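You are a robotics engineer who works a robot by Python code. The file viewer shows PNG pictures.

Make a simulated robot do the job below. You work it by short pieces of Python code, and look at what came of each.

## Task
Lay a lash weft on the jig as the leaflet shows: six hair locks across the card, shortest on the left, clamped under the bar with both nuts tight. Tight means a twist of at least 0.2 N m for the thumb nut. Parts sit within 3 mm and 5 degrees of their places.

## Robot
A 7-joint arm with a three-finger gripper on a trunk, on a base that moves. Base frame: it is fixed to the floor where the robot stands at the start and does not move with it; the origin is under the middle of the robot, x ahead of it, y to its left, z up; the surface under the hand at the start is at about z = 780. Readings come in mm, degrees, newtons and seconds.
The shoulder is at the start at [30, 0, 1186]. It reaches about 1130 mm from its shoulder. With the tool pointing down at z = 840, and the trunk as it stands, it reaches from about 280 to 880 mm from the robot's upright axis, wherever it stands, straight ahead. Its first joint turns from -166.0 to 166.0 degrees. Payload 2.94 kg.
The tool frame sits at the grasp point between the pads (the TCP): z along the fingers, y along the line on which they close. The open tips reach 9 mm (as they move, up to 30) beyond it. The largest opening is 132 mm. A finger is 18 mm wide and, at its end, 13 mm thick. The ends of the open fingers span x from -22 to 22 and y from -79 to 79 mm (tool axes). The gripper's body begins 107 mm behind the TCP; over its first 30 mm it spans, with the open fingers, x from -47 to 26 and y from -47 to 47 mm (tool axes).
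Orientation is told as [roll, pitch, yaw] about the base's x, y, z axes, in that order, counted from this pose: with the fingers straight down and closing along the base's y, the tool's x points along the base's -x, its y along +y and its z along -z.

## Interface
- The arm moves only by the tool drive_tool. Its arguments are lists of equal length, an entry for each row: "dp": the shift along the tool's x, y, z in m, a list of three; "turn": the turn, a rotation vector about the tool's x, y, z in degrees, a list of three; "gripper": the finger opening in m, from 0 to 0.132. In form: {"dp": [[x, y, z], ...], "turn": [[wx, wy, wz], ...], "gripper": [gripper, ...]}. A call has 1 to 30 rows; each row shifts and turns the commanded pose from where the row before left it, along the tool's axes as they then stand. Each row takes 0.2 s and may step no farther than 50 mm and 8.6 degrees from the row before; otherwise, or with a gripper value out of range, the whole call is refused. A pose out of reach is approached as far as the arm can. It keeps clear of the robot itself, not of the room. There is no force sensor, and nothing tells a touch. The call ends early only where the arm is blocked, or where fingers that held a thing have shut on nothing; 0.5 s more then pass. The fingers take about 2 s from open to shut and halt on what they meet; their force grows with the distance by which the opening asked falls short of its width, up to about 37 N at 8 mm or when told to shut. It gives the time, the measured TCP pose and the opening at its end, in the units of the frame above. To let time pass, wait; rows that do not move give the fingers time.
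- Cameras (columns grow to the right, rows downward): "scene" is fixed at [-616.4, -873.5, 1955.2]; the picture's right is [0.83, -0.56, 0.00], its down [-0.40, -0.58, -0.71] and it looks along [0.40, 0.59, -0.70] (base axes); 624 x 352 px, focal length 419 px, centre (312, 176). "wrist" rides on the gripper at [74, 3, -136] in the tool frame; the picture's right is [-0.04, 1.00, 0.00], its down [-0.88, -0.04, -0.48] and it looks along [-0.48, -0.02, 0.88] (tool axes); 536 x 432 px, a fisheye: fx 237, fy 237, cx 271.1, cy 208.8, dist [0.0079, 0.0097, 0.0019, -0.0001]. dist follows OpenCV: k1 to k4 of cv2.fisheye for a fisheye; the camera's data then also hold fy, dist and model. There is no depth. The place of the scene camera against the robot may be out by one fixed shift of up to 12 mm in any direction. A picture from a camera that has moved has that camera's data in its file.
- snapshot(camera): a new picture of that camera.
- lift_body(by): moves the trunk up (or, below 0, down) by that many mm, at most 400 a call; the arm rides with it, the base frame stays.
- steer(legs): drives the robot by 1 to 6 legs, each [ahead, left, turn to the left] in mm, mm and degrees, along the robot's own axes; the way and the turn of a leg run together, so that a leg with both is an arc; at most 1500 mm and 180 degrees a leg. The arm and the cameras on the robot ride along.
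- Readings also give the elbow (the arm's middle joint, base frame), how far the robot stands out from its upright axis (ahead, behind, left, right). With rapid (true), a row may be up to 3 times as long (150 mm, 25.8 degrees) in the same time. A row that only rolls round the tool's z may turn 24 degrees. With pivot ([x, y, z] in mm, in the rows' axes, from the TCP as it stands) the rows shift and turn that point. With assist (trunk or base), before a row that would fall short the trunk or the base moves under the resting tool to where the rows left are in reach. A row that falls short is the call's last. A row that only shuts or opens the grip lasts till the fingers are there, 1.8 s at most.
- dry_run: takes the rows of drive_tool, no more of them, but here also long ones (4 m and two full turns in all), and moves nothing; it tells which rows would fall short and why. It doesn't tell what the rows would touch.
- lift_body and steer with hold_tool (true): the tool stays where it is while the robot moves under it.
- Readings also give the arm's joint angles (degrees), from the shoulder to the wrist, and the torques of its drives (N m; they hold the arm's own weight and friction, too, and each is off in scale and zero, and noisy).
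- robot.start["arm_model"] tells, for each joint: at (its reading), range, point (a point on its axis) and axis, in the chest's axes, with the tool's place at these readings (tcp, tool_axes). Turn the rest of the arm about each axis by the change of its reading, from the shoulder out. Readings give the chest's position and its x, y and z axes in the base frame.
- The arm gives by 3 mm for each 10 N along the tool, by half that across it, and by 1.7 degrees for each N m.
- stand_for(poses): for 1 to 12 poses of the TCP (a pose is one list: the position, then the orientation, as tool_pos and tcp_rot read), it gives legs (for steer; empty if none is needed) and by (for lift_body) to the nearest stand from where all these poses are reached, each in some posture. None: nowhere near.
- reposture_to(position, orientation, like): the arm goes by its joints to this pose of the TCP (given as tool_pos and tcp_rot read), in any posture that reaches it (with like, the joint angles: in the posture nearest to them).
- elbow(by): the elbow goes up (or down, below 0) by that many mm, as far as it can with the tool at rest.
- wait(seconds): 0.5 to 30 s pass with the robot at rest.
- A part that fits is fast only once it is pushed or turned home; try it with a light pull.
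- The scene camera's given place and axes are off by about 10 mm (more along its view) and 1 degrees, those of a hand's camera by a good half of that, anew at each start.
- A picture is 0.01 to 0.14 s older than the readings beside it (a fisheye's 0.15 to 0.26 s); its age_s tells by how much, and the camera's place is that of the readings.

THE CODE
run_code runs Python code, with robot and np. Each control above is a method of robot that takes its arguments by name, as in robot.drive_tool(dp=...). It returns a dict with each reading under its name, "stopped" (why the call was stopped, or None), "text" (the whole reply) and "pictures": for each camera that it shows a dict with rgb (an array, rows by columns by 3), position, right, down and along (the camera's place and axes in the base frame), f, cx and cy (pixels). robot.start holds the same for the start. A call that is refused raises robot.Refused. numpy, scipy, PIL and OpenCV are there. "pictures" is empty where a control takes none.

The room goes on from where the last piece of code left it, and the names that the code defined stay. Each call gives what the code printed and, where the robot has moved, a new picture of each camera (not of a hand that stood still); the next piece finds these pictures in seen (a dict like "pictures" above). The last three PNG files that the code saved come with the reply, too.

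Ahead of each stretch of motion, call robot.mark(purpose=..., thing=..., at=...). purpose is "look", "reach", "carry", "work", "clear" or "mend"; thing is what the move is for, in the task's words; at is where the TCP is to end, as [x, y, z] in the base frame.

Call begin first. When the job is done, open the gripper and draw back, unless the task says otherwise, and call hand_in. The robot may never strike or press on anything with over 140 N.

Request:
begin()

```text
The code runs in /workdir/runs/start0.
time: 0.0
tool_pos: [490.4, -94.6, 1086.9]
tcp_rot: [0.0, 0.2, 0.0]
opening: 132.0
joint angles: [11.8, -0.2, 23.6, 107.7, 0.0, 48.7, -11.9]
joint torques: [-0.66, -17.95, -21.09, -12.27, 0.01, 0.28, 0.02]
elbow: [152.8, -22.6, 1597.9]
trunk travel left (down, up): [-250.0, 290.0]
robot x, y, heading: [-2.2, 0.6, -0.1]
stands out: [548.0, 270.0, 275.0, 270.0]
chest position: [3.7, 0.5, 1184.0]
chest axes: [[1.0, 0.0, -0.0035], [0.0, 1.0, -0.0003], [0.0035, 0.0003, 1.0]]
at 0 s; pictures: scene, wrist
```

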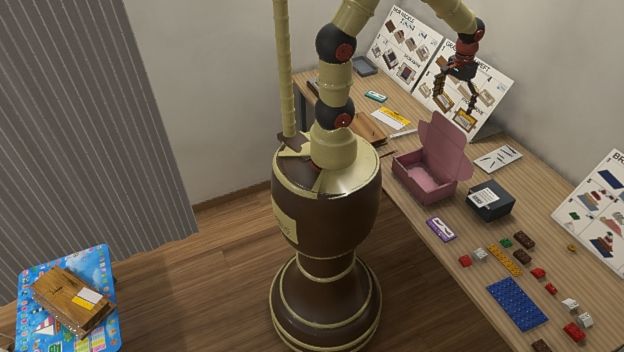

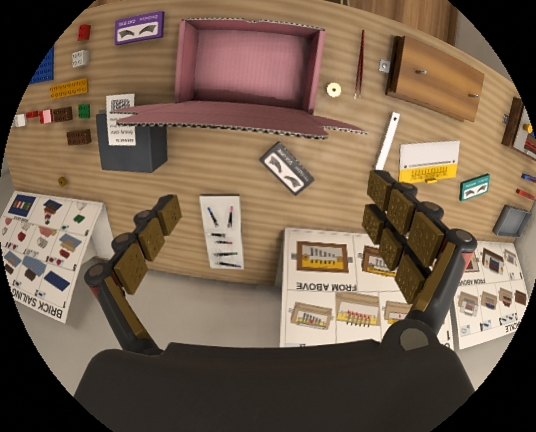

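```python
import cv2, os
from PIL import Image
print(robot.start.keys())
P=robot.start['pictures']
for k,v in P.items():
    print(k,{a:b for a,b in v.items() if a!='rgb'})
print(robot.start['arm_model'])
def up(img,name,box=None,s=3):
    if box: img=img[box[1]:box[3],box[0]:box[2]]
    Image.fromarray(cv2.resize(np.ascontiguousarray(img).astype(np.uint8),None,fx=s,fy=s,interpolation=cv2.INTER_CUBIC)).save(name)
up(P['scene']['rgb'],'a.png',(290,0,560,220),5)
up(P['wrist']['rgb'][::-1,::-1],'b.png',None,3)
print(os.getcwd())
```

```text
dict_keys(['stopped', 'text', 'time', 'tool_pos', 'tcp_rot', 'opening', 'joint angles', 'joint torques', 'elbow', 'trunk travel left (down, up)', 'robot x, y, heading', 'stands out', 'chest position', 'chest axes', 'pictures', 'arm_model'])
scene {'position': array([-616.4, -873.5, 1955.2]), 'right': array([ 0.8257, -0.5641,  0.    ]), 'down': array([-0.395 , -0.5782, -0.7139]), 'along': array([ 0.4027,  0.5895, -0.7002]), 'f': 419.1, 'cx': 312.0, 'cy': 176.0, 'age_s': 0.114}
wrist {'position': array([ 414.8,  -90.6, 1224.3]), 'right': array([ 4.290e-02,  9.991e-01, -6.000e-04]), 'down': array([ 0.8792, -0.0374,  0.475 ]), 'along': array([ 0.4745, -0.021 , -0.88  ]), 'f': 237.0, 'cx': 271.1, 'cy': 208.8, 'fy': 237.0, 'dist': array([ 0.0079,  0.0097,  0.0019, -0.0001]), 'model': 'fisheye', 'age_s': 0.196}
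{'at': [11.83, -0.17, 23.63, 107.74, 0.03, 48.67, -11.86], 'range': [[-164.0, 164.0], [-84.0, 118.0], [-26.0, 95.0], [2.0, 147.0], [-164.0, 164.0], [-115.0, 115.0], [-172.0, 172.0]], 'point': [[26.5, -0.3, -176.8], [25.9, -0.4, 1.2], [24.4, -0.3, 224.8], [148.2, -26.4, 413.8], [272.5, -52.4, 358.5], [479.8, -95.7, 174.3], [480.3, -95.7, 104.3]], 'axis': [[0.0035, 0.0003, -1.0], [0.205, 0.9788, 0.001], [0.205, 0.9788, 0.001], [0.205, 0.9788, 0.001], [0.7388, -0.1541, -0.6561], [0.2054, 0.9787, 0.0015], [0.0059, 0.0002, -1.0]], 'slides': [False, False, False, False, False, False, False], 'tcp': [481.4, -95.6, -93.7], 'tool_axes': [[-1.0, -0.0001, -0.0059], [-0.0001, 1.0, 0.0002], [0.0059, 0.0002, -1.0]]}
/workdir/runs/start0
at 0 s; pictures: a.png, b.png
```

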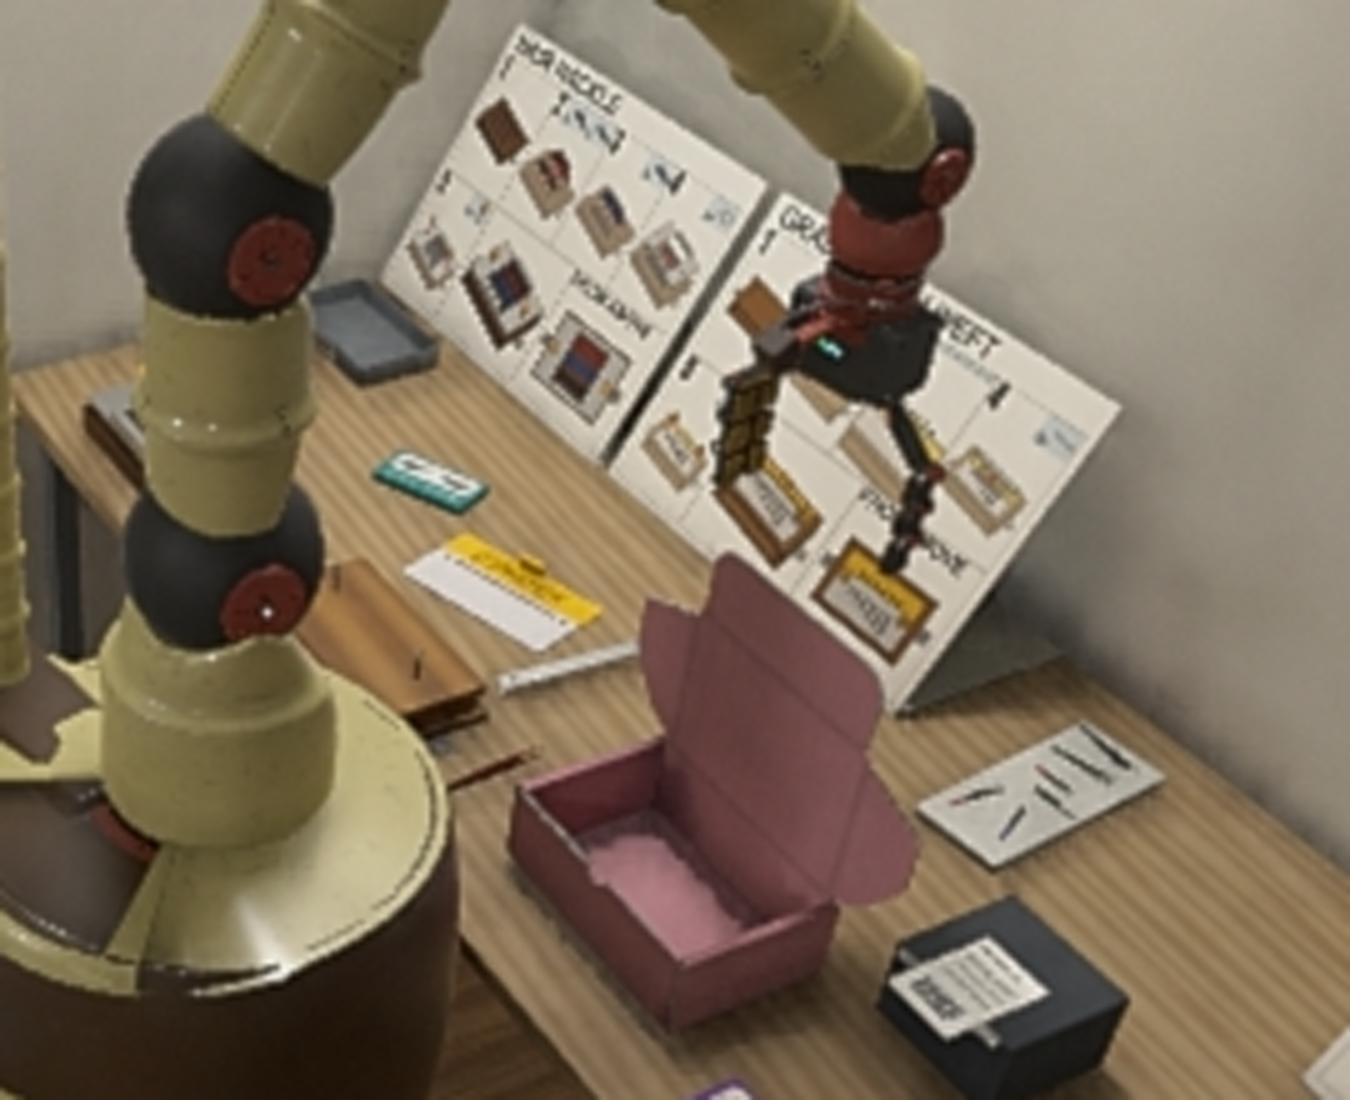

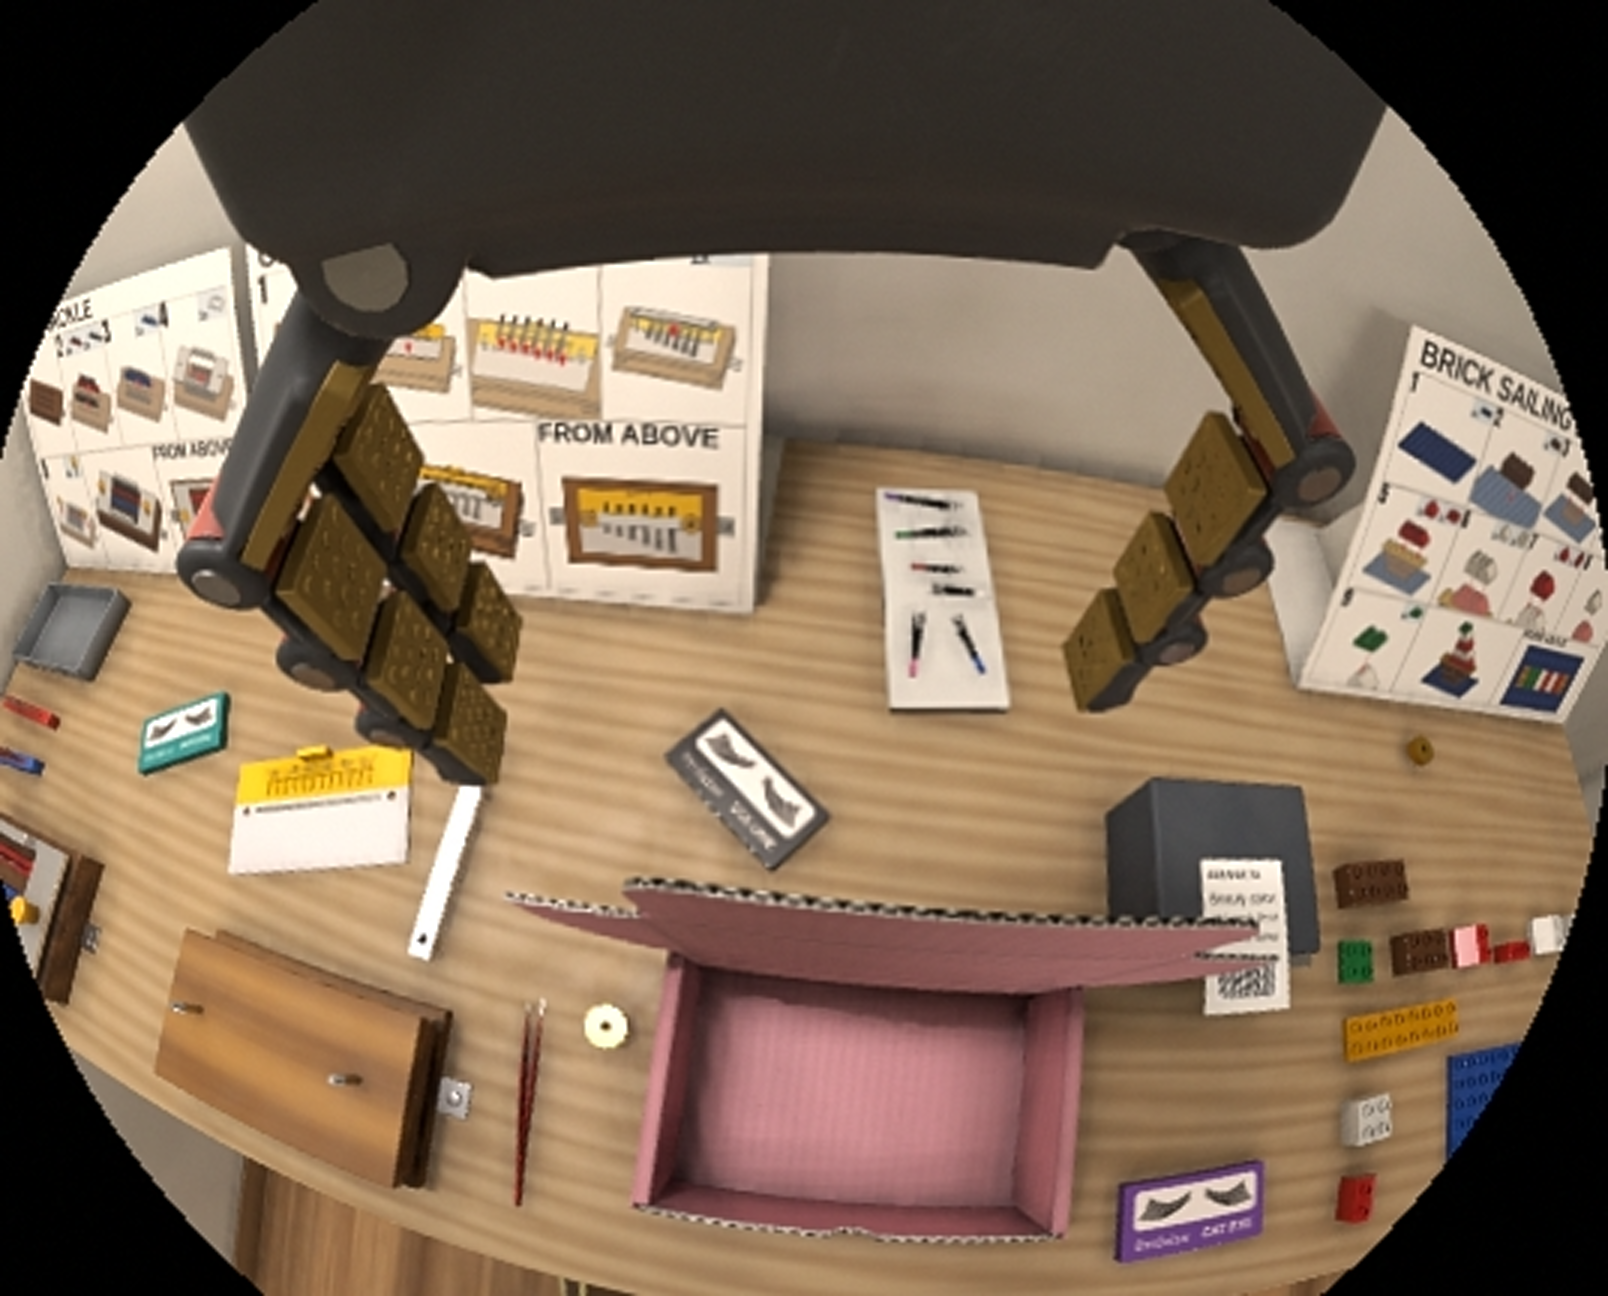

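```python
from scipy.spatial.transform import Rotation as Rot
def proj(c,X):
    X=np.asarray(X,float); d=X-c['position']
    x=d@c['right']; y=d@c['down']; z=d@c['along']
    if c.get('model')=='fisheye':
        r=np.hypot(x,y)+1e-12; th=np.arctan2(r,z); k=c['dist']
        td=th*(1+k[0]*th**2+k[1]*th**4+k[2]*th**6+k[3]*th**8)
        return np.stack([c['f']*td*x/r+c['cx'],c['fy']*td*y/r+c['cy']],-1)
    return np.stack([c['f']*x/z+c['cx'],c['f']*y/z+c['cy']],-1)
def ray(c,uv):
    uv=np.asarray(uv,float)
    a=(uv[...,0]-c['cx'])/c['f']; b=(uv[...,1]-c['cy'])/c.get('fy',c['f'])
    if c.get('model')=='fisheye':
        td=np.hypot(a,b)+1e-12; th=td.copy(); k=c['dist']
        for i in range(20):
            th=td/(1+k[0]*th**2+k[1]*th**4+k[2]*th**6+k[3]*th**8)
        x=np.sin(th)*a/td; y=np.sin(th)*b/td; z=np.cos(th)
    else:
        n=np.sqrt(a*a+b*b+1); x=a/n;y=b/n;z=1/n
    return x[...,None]*c['right']+y[...,None]*c['down']+z[...,None]*c['along']
def onz(c,uv,z):
    d=ray(c,uv); t=(z-c['position'][2])/d[...,2]
    return c['position']+d*t[...,None]
def ortho(c,x0,x1,y0,y1,z,s=2,name=None,grid=50):
    # picture up=+x, left=+y
    xs=x1-(np.arange(int((x1-x0)*s))+.5)/s; ys=y1-(np.arange(int((y1-y0)*s))+.5)/s
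    X,Y=np.meshgrid(xs,ys,indexing='ij')
    uv=proj(c,np.stack([X,Y,np.full_like(X,z)],-1)).astype(np.float32)
    im=cv2.remap(np.ascontiguousarray(c['rgb']).astype(np.uint8),uv[...,0],uv[...,1],cv2.INTER_CUBIC)
    if grid:
        ov=im.copy()
        for x in np.arange(np.ceil(x0/grid)*grid,x1,grid):
            r=int((x1-x)*s); cv2.line(ov,(0,r),(im.shape[1],r),(0,255,255),1)
        for y in np.arange(np.ceil(y0/grid)*grid,y1,grid):
            q=int((y1-y)*s); cv2.line(ov,(q,0),(q,im.shape[0]),(0,255,255),1)
        im=cv2.addWeighted(im,.75,ov,.25,0)
        for x in np.arange(np.ceil(x0/grid)*grid,x1,grid):
            cv2.putText(im,'%d'%x,(2,int((x1-x)*s)-2),0,.45,(0,0,255),1)
        for y in np.arange(np.ceil(y0/grid)*grid,y1,grid):
            cv2.putText(im,'%d'%y,(int((y1-y)*s)+2,12),0,.45,(0,0,255),1)
    if name: Image.fromarray(im).save(name)
    return im
def tri(obs):
    A=np.zeros((3,3));b=np.zeros(3)
    for c,uv in obs:
        d=ray(c,np.array(uv,float)); M=np.eye(3)-np.outer(d,d); A+=M;b+=M@c['position']
    X=np.linalg.solve(A,b)
    return X,[np.round(proj(c,X)-uv,1) for c,uv in obs]
W0=P['wrist'];S0=P['scene']
ortho(W0,250,950,-700,600,780,1.2,'a.png')
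ortho(S0,250,950,-700,600,780,1.2,'b.png')
```

```text
at 0 s; pictures: a.png, b.png
```

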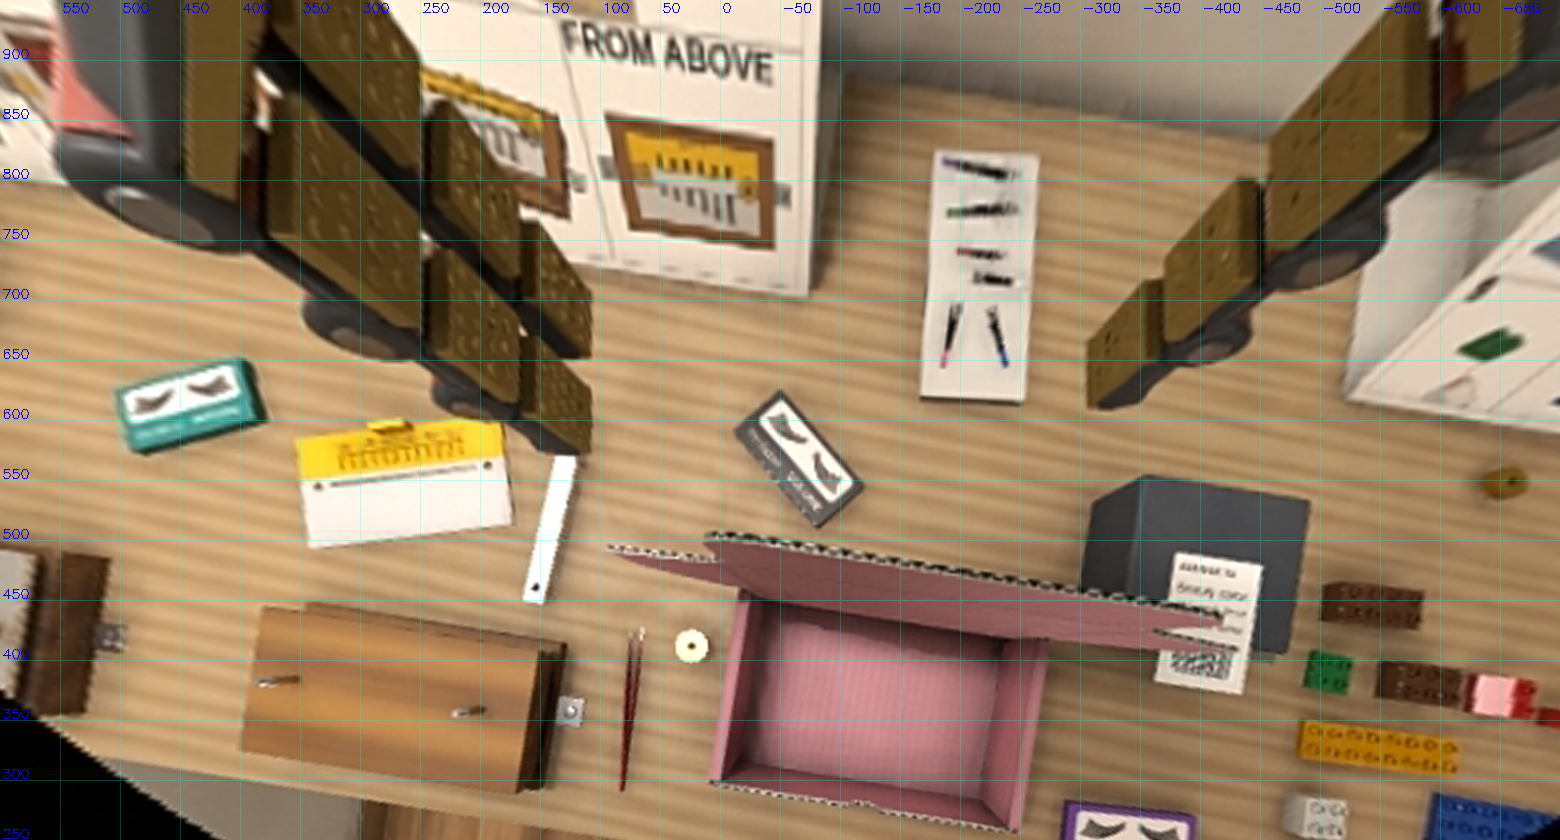

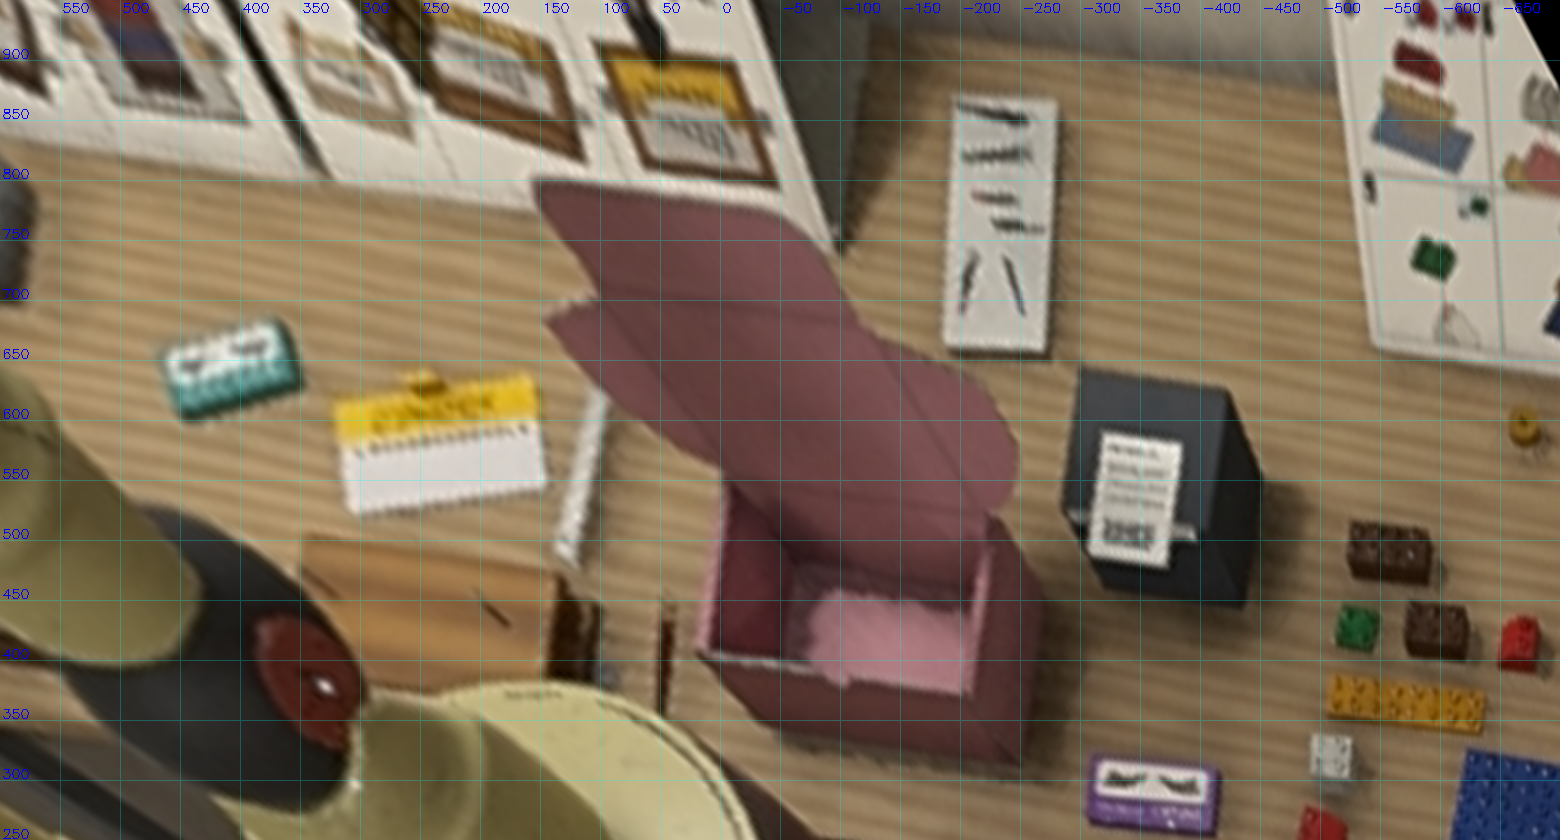

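```python
from scipy.spatial.transform import Slerp
import pickle
R0=np.diag([-1.,1,-1])
def RM(rpy): return Rot.from_euler('xyz',rpy,degrees=True).as_matrix()@R0
def RPY(R): return Rot.from_matrix(R@R0.T).as_euler('xyz',degrees=True)
ST={'p':np.array(robot.start['tool_pos'],float),'R':RM(robot.start['tcp_rot']),'g':132.,'last':robot.start}
LOG=[]  # (name, camera dict, readings)
def rd(r): return {k:r[k] for k in r if k not in('pictures','text','arm_model')}
LOG.append(('start',W0,rd(robot.start)))
def plan(wps,v=40,w=7.5,ease=True):
    # wps: list of (pos,rpy or None,grip or None); piecewise linear, returns absolute rows
    p,R,g=ST['p'].copy(),ST['R'].copy(),ST['g']; out=[]
    for wp in wps:
        q=np.array(wp[0],float); Q=R if wp[1] is None else (RM(wp[1]) if np.ndim(wp[1])==1 else wp[1]); h=g if wp[2] is None else wp[2]
        vv=wp[3] if len(wp)>3 else v
        rv=Rot.from_matrix(R.T@Q).as_rotvec()
        n=max(1,int(np.ceil(max(np.linalg.norm(q-p)/vv,np.degrees(np.linalg.norm(rv))/w)-1e-6)))
        for i in range(1,n+1):
            t=i/n
            out.append((p+(q-p)*t,R@Rot.from_rotvec(rv*t).as_matrix(),h))
        p,R,g=q,Q,h
    return out
def torows(ab):
    p,R=ST['p'],ST['R']; dp=[];tn=[];gr=[]
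    for q,Q,h in ab:
        dp.append((R.T@(q-p)/1000).tolist()); tn.append(np.degrees(Rot.from_matrix(R.T@Q).as_rotvec()).tolist()); gr.append(h/1000)
        p,R=q,Q
    return dict(dp=dp,turn=tn,gripper=gr)
def run(ab,quiet=False,**kw):
    for i in range(0,len(ab),30):
        ch=ab[i:i+30]
        r=robot.drive_tool(**torows(ch),**kw)
        ST['p'],ST['R'],ST['g']=ch[-1][0].copy(),ch[-1][1].copy(),ch[-1][2]; ST['last']=r
        if r['stopped']:
            print('STOPPED',r['text']); ST['p']=np.array(r['tool_pos'],float); ST['R']=RM(r['tcp_rot']); break
    if not quiet: print('t',r['time'],'cmd',ST['p'].round(1),RPY(ST['R']).round(1),'| meas',r['tool_pos'],r['tcp_rot'],'open',r['opening'],'\n  q',r['joint angles'],'tau',r['joint torques'])
    return r
def go(wps,**kw):
    pk={k:kw.pop(k) for k in('v','w') if k in kw}
    return run(plan(wps,**pk),**kw)
def snap(name):
    r=robot.snapshot(camera='wrist'); c=r['pictures']['wrist']; LOG.append((name,c,rd(ST['last']))); return c
def pin(c,target,fov,name=None,size=(1400,1000),upv=(0,0,1)):
    z=np.array(target,float)-c['position']; z/=np.linalg.norm(z)
    x=np.cross(z,upv); x/=np.linalg.norm(x); y=np.cross(z,x)
    f=size[0]/2/np.tan(np.radians(fov/2))
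    U,V=np.meshgrid(np.arange(size[0])-size[0]/2,np.arange(size[1])-size[1]/2)
    X=c['position']+U[...,None]*x+V[...,None]*y+f*z
    uv=proj(c,X).astype(np.float32)
    im=cv2.remap(np.ascontiguousarray(c['rgb']).astype(np.uint8),uv[...,0],uv[...,1],cv2.INTER_CUBIC)
    if name: Image.fromarray(im).save(name)
    return im
# lid top corner heights
print(tri([(S0,(290+722/5,555/5)),(W0,(535-628/3,431-882/3))]))
print(tri([(S0,(290+880/5,685/5)),(W0,(535-1255/3,431-925/3))]))
robot.mark(purpose='look',thing='leaflet',at=[590,140,1050])
r=go([((590,140,1050),(0,-15,-6),None)])
print(r['text']); print(r['pictures'].keys())
c=snap('leaflet')
pin(c,(810,130,890),95,'a.png')
up(c['rgb'][::-1,::-1],'b.png',None,3)
```

```text
(array([ 458.99573126,  -66.70189994, 1049.53826209]), [array([-4.8, -1.5]), array([-20.3,  12.2])])
(array([ 435.01341544, -240.20885466, 1040.83063104]), [array([-5. ,  1.5]), array([-9.7, 15.6])])
t 2.0 cmd [ 590.  140. 1050.] [  0. -15.  -6.] | meas [587.1, 139.9, 1051.6] [-0.2, -14.9, -6.1] open 132.0 
  q [-16.7, 5.8, 27.4, 101.2, -10.9, 32.1, 31.3] tau [-0.37, -21.78, -22.66, -11.95, -0.07, -0.36, 0.01]
time: 2.0
tool_pos: [587.1, 139.9, 1051.6]
tcp_rot: [-0.2, -14.9, -6.1]
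opening: 132.0
joint angles: [-16.7, 5.8, 27.4, 101.2, -10.9, 32.1, 31.3]
joint torques: [-0.37, -21.78, -22.66, -11.95, -0.07, -0.36, 0.01]
elbow: [203.8, 52.4, 1574.4]
joints allow a turn about the tool's z of: [140.0, -200.0]
trunk travel left (down, up): [-250.0, 290.0]
robot x, y, heading: [-2.2, 0.6, -0.1]
stands out: [618.0, 270.0, 277.0, 270.0]
chest position: [5.1, 1.8, 1185.1]
chest axes: [[1.0, 0.0, -0.0039], [0.0, 1.0, -0.0016], [0.0039, 0.0016, 1.0]]
dict_keys([])
at 2 s; pictures: scene, wrist, a.png, b.png
```

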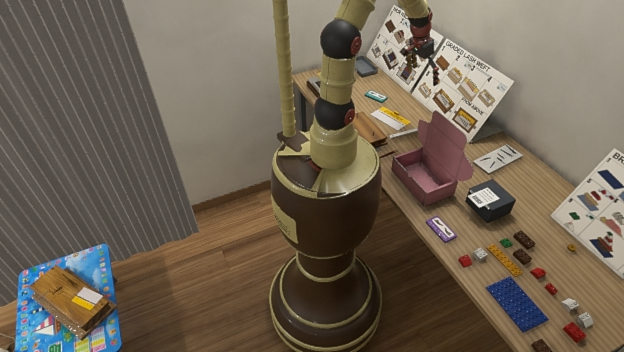

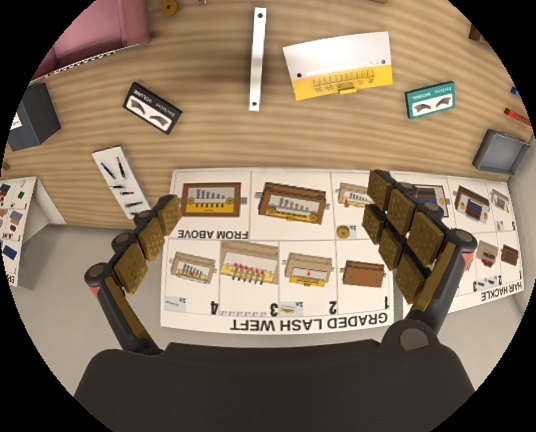

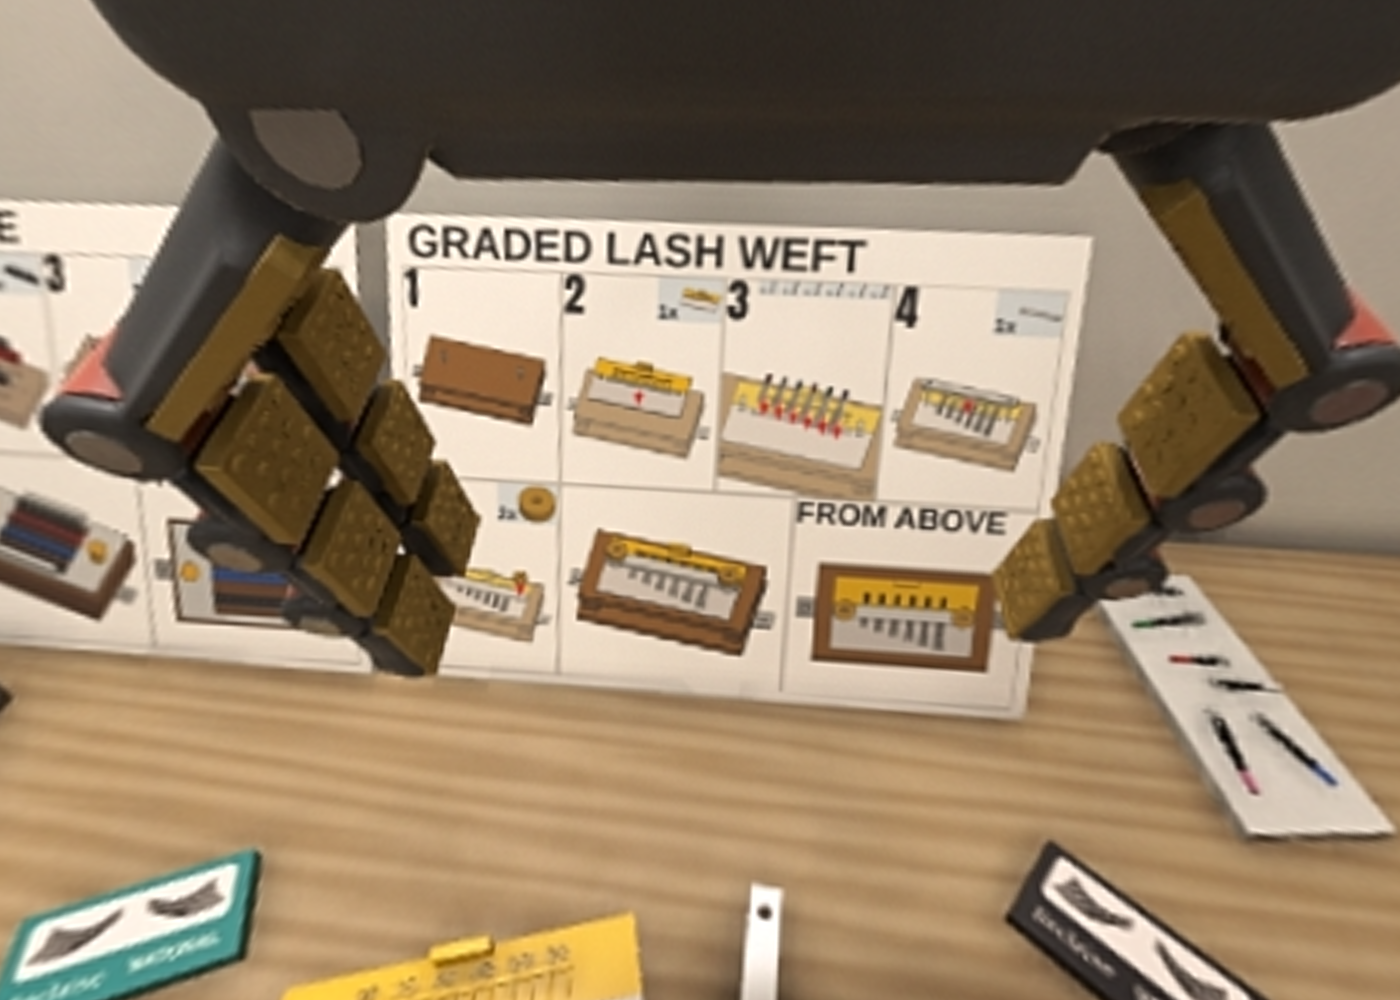

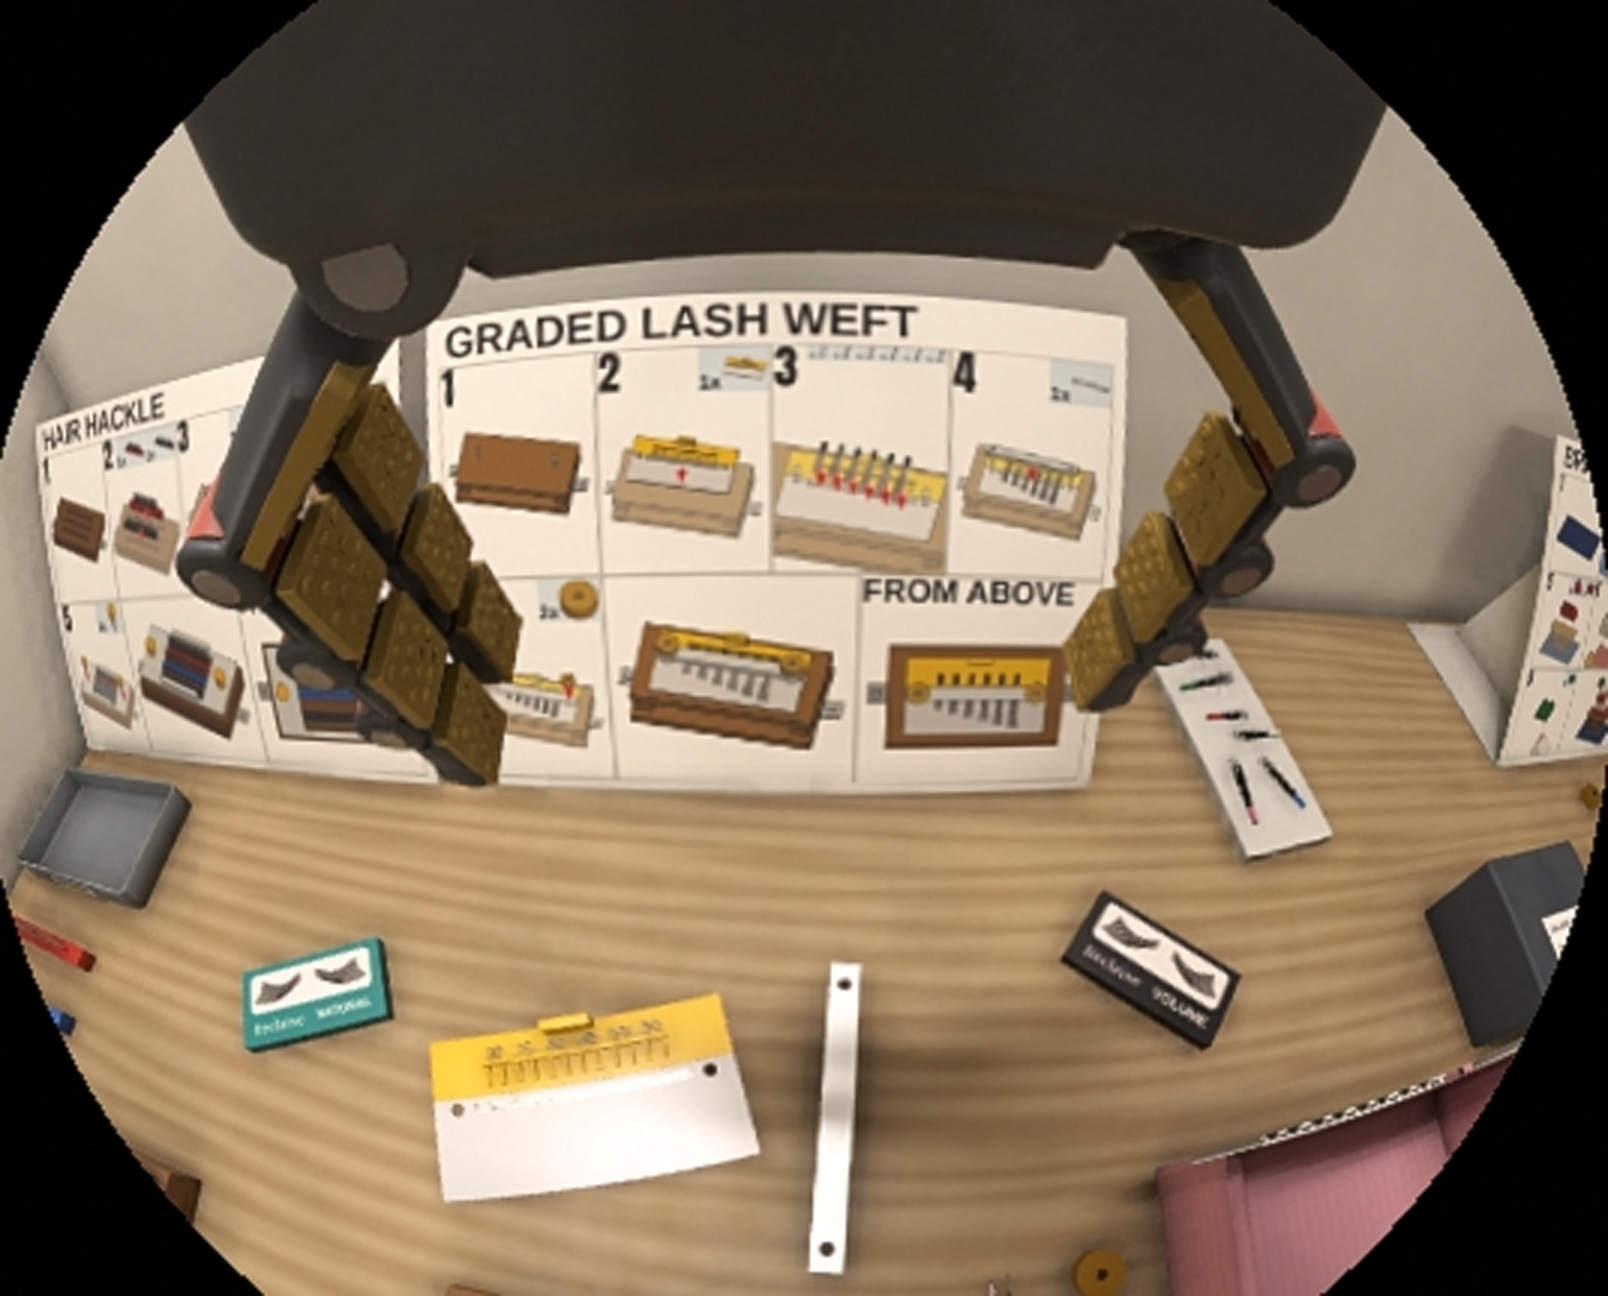

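```python
def snapN(name,n=6):
    cs=[robot.snapshot(camera='wrist') for i in range(n)]
    c=dict(cs[-1]['pictures']['wrist']); ims=np.array([x['pictures']['wrist']['rgb'] for x in cs],float)
    c['rgb']=np.round(ims.mean(0)).astype(np.uint8); c['rgbf']=ims.mean(0)
    print('noise',ims.std(0).mean().round(2), cs[-1]['text'][:200], c['position'])
    LOG.append((name,c,rd(ST['last']))); return c
W1=snapN('leafletN')
up(W1['rgb'][::-1,::-1],'a.png',(190,110,380,265),8)
up(W1['rgb'][::-1,::-1],'b.png',(135,310,300,432),9)
ortho(W1,380,720,-20,420,780,3,'c.png')
```

```text
noise 2.91 taken [ 480.8  153.9 1164.8]
at 2 s; pictures: a.png, b.png, c.png
```

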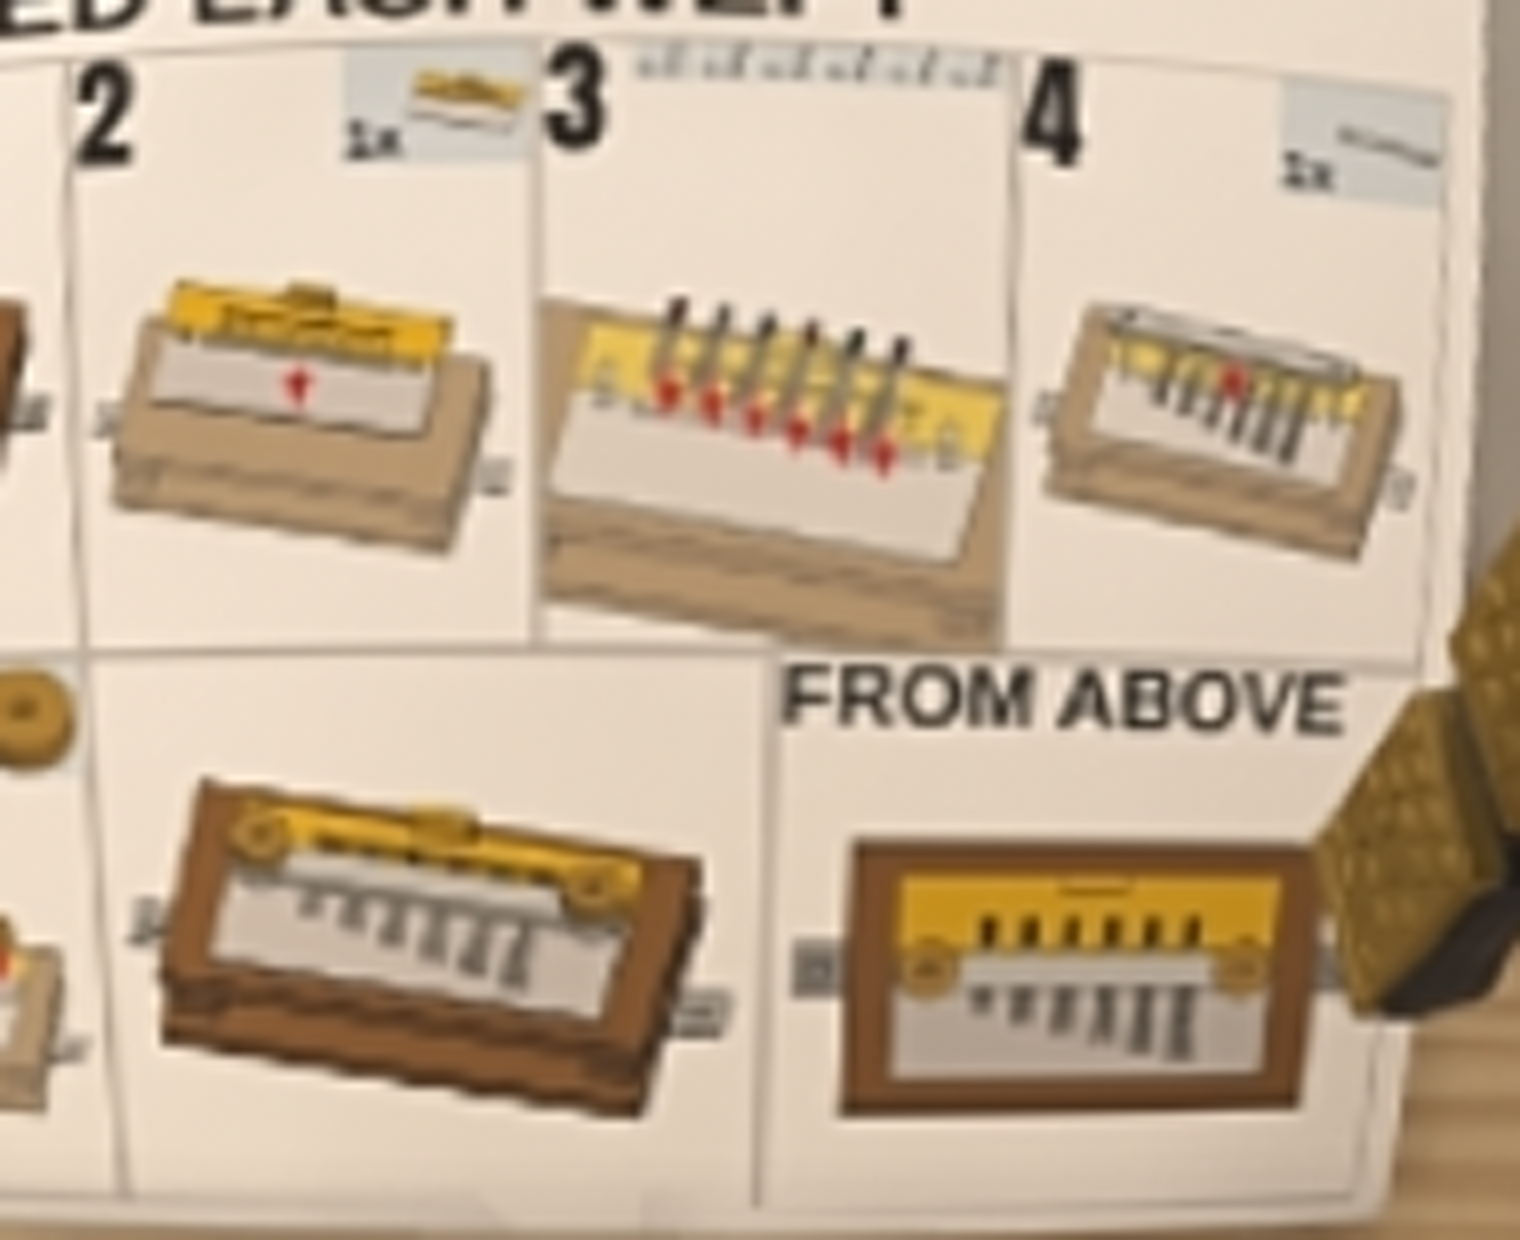

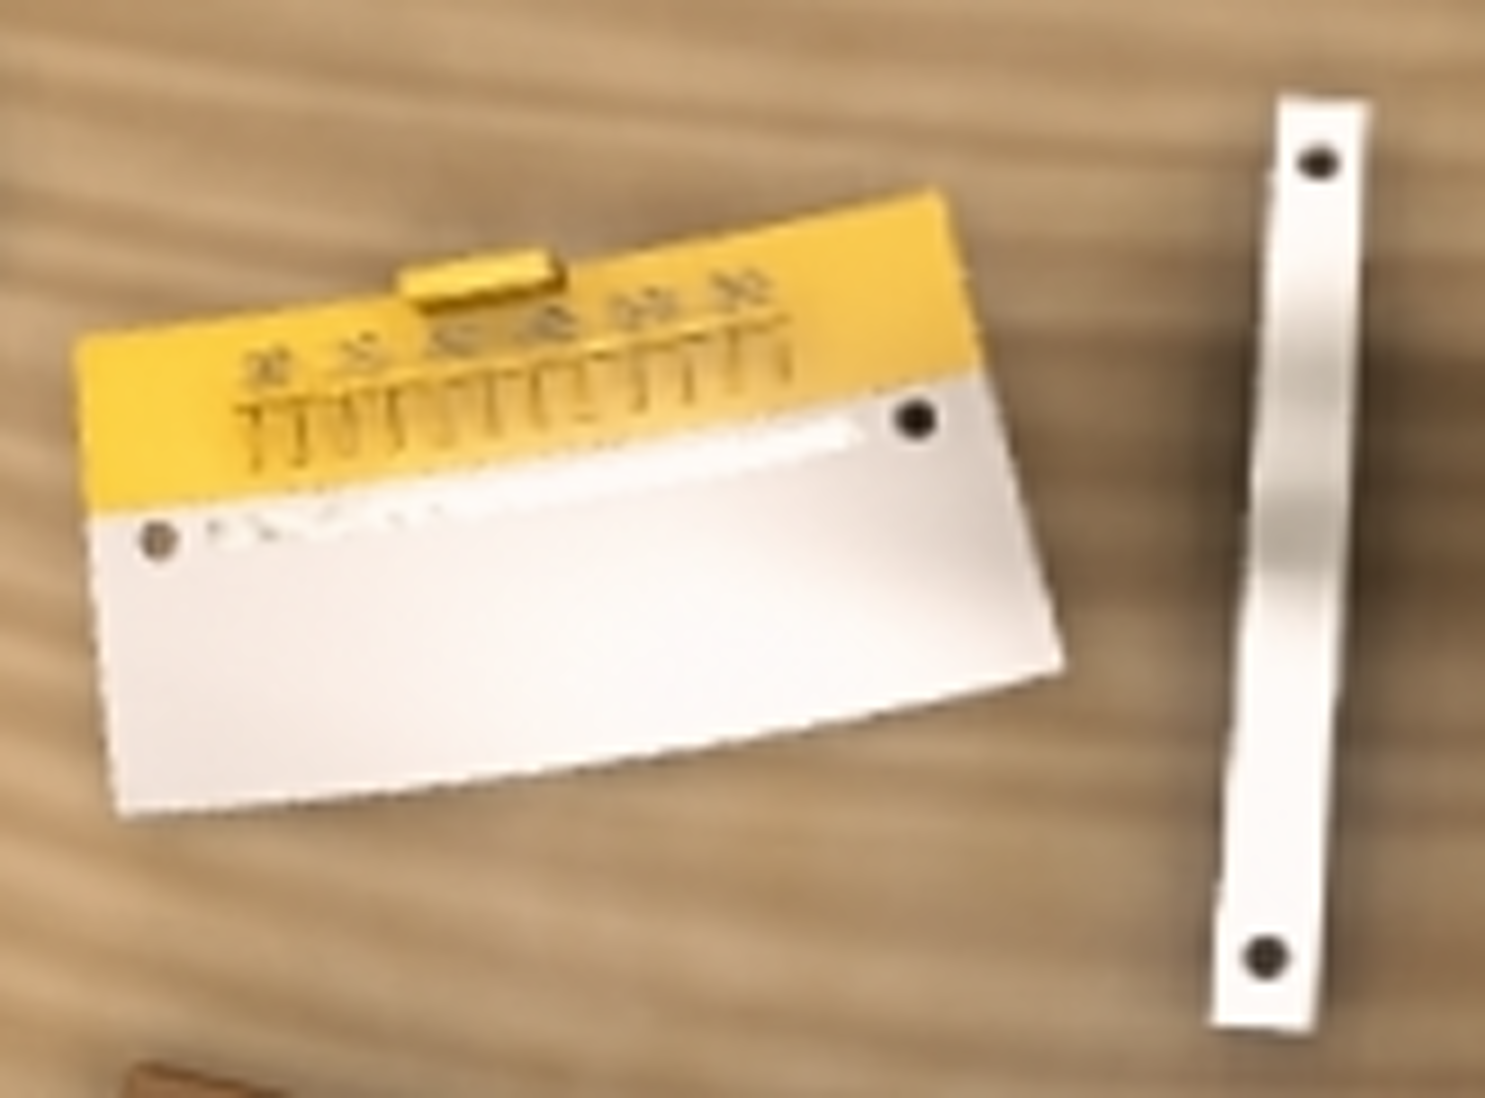

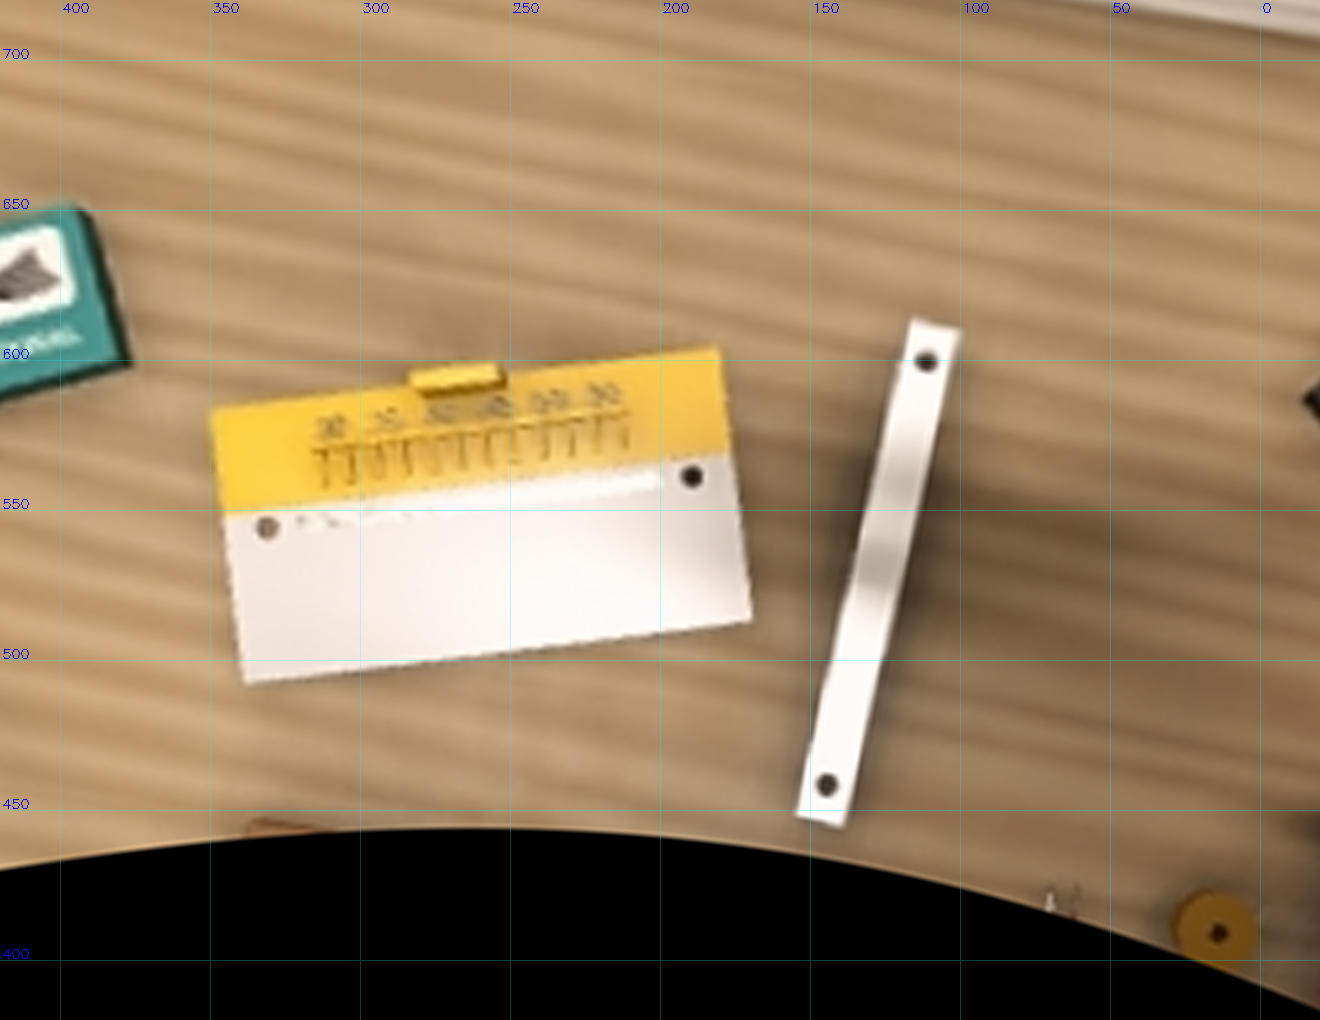

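```python
def CR(c): return np.stack([c['right'],c['down'],c['along']],1)
for n,c,r in LOG:
    R=RM(r['tcp_rot']); print(n,R.T@(c['position']-r['tool_pos']),(R.T@CR(c)).round(4).tolist())
print(robot.snapshot(camera='wrist').keys())
print({k:v for k,v in seen['wrist'].items() if k!='rgb'})
def fl(x,y,box,s): # pixel in a flipped zoom -> raw pixel
    return (535-(box[0]+(x+.5)/s-.5),431-(box[1]+(y+.5)/s-.5))
b1=(135,310)
for a,b in [((247,810),(157,540)),((391,796),(915,418)),((422,938),(1265,957)),((230,872),(119,816)),((407,864),(1066,668)),((240,764),(75,338))]:
    print(tri([(W0,fl(*a,(0,0),3)),(W1,fl(*b,b1,9))]))
```

```text
start [  76.07915492    4.         -137.13526967] [[-0.0429, -0.8775, -0.4776], [0.9991, -0.0374, -0.021], [0.0005, -0.4781, 0.8783]]
leaflet [  74.47438075    2.14678311 -136.96308968] [[-0.042, -0.8788, -0.4753], [0.9991, -0.0376, -0.0186], [-0.0015, -0.4756, 0.8797]]
leafletN [  74.47438075    2.14678311 -136.96308968] [[-0.042, -0.8788, -0.4753], [0.9991, -0.0376, -0.0186], [-0.0015, -0.4756, 0.8797]]
dict_keys(['stopped', 'text', 'taken', 'pictures'])
{'position': array([ 480.8,  153.9, 1164.8]), 'right': array([0.147 , 0.9891, 0.0089]), 'down': array([ 0.719 , -0.113 ,  0.6857]), 'along': array([ 0.6793, -0.0944, -0.7278]), 'f': 237.0, 'cx': 271.1, 'cy': 208.8, 'fy': 237.0, 'dist': array([ 0.0079,  0.0097,  0.0019, -0.0001]), 'model': 'fisheye', 'age_s': 0.186}
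(array([542.94808493, 327.37612323, 787.37037853]), [array([ 0.1, -0. ]), array([-0.1,  0.1])])
(array([559.23480949, 188.57432344, 787.77233574]), [array([-0. ,  0.2]), array([-0. , -0.2])])
(array([459.22221793, 144.69804463, 796.48932589]), [array([0., 0.]), array([-0.1, -0. ])])
(array([492.35760766, 335.04658738, 785.60137536]), [array([ 0.2, -0.2]), array([-0.3,  0.4])])
(array([511.80670283, 169.03449094, 784.34015046]), [array([-0.1,  0.5]), array([-0. , -0.7])])
(array([580.55387751, 344.80954059, 789.8610903 ]), [array([0.1, 0.1]), array([-0.1, -0.1])])
at 2 s; pictures: none, as the robot has not moved
```

```python
robot.mark(purpose='reach',thing='card',at=[588,265,820])
go([((589,202,990),(0,-7,-45),70)])
W2=snapN('w2')
go([((588,264,925),(0,0,-83),30)])
W3=snapN('w3')
up(W2['rgb'],'a.png',None,3);up(W3['rgb'],'b.png',None,3)
```

```text
t 4.5 cmd [589. 202. 990.] [  0.  -7. -45.] | meas [586.5, 201.2, 993.2] [0.2, -7.3, -45.0] open 69.8 
  q [-22.8, 16.9, 28.0, 90.6, -9.9, 41.6, 75.1] tau [-0.25, -25.56, -24.59, -11.84, -0.1, 0.1, -0.01]
noise 5.19 taken [ 524.2  267.4 1119.1]
t 6.3 cmd [588. 264. 925.] [  0.   0. -83.] | meas [586.0, 263.7, 928.9] [0.4, -0.2, -82.8] open 29.7 
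  q [-25.4, 25.8, 28.9, 83.7, -0.4, 40.9, 108.5] tau [-0.21, -28.83, -24.74, -11.4, 0.04, 0.06, -0.03]
noise 4.95 taken [ 580.1  337.6 1065.5]
at 6 s; pictures: scene, wrist, a.png, b.png
```

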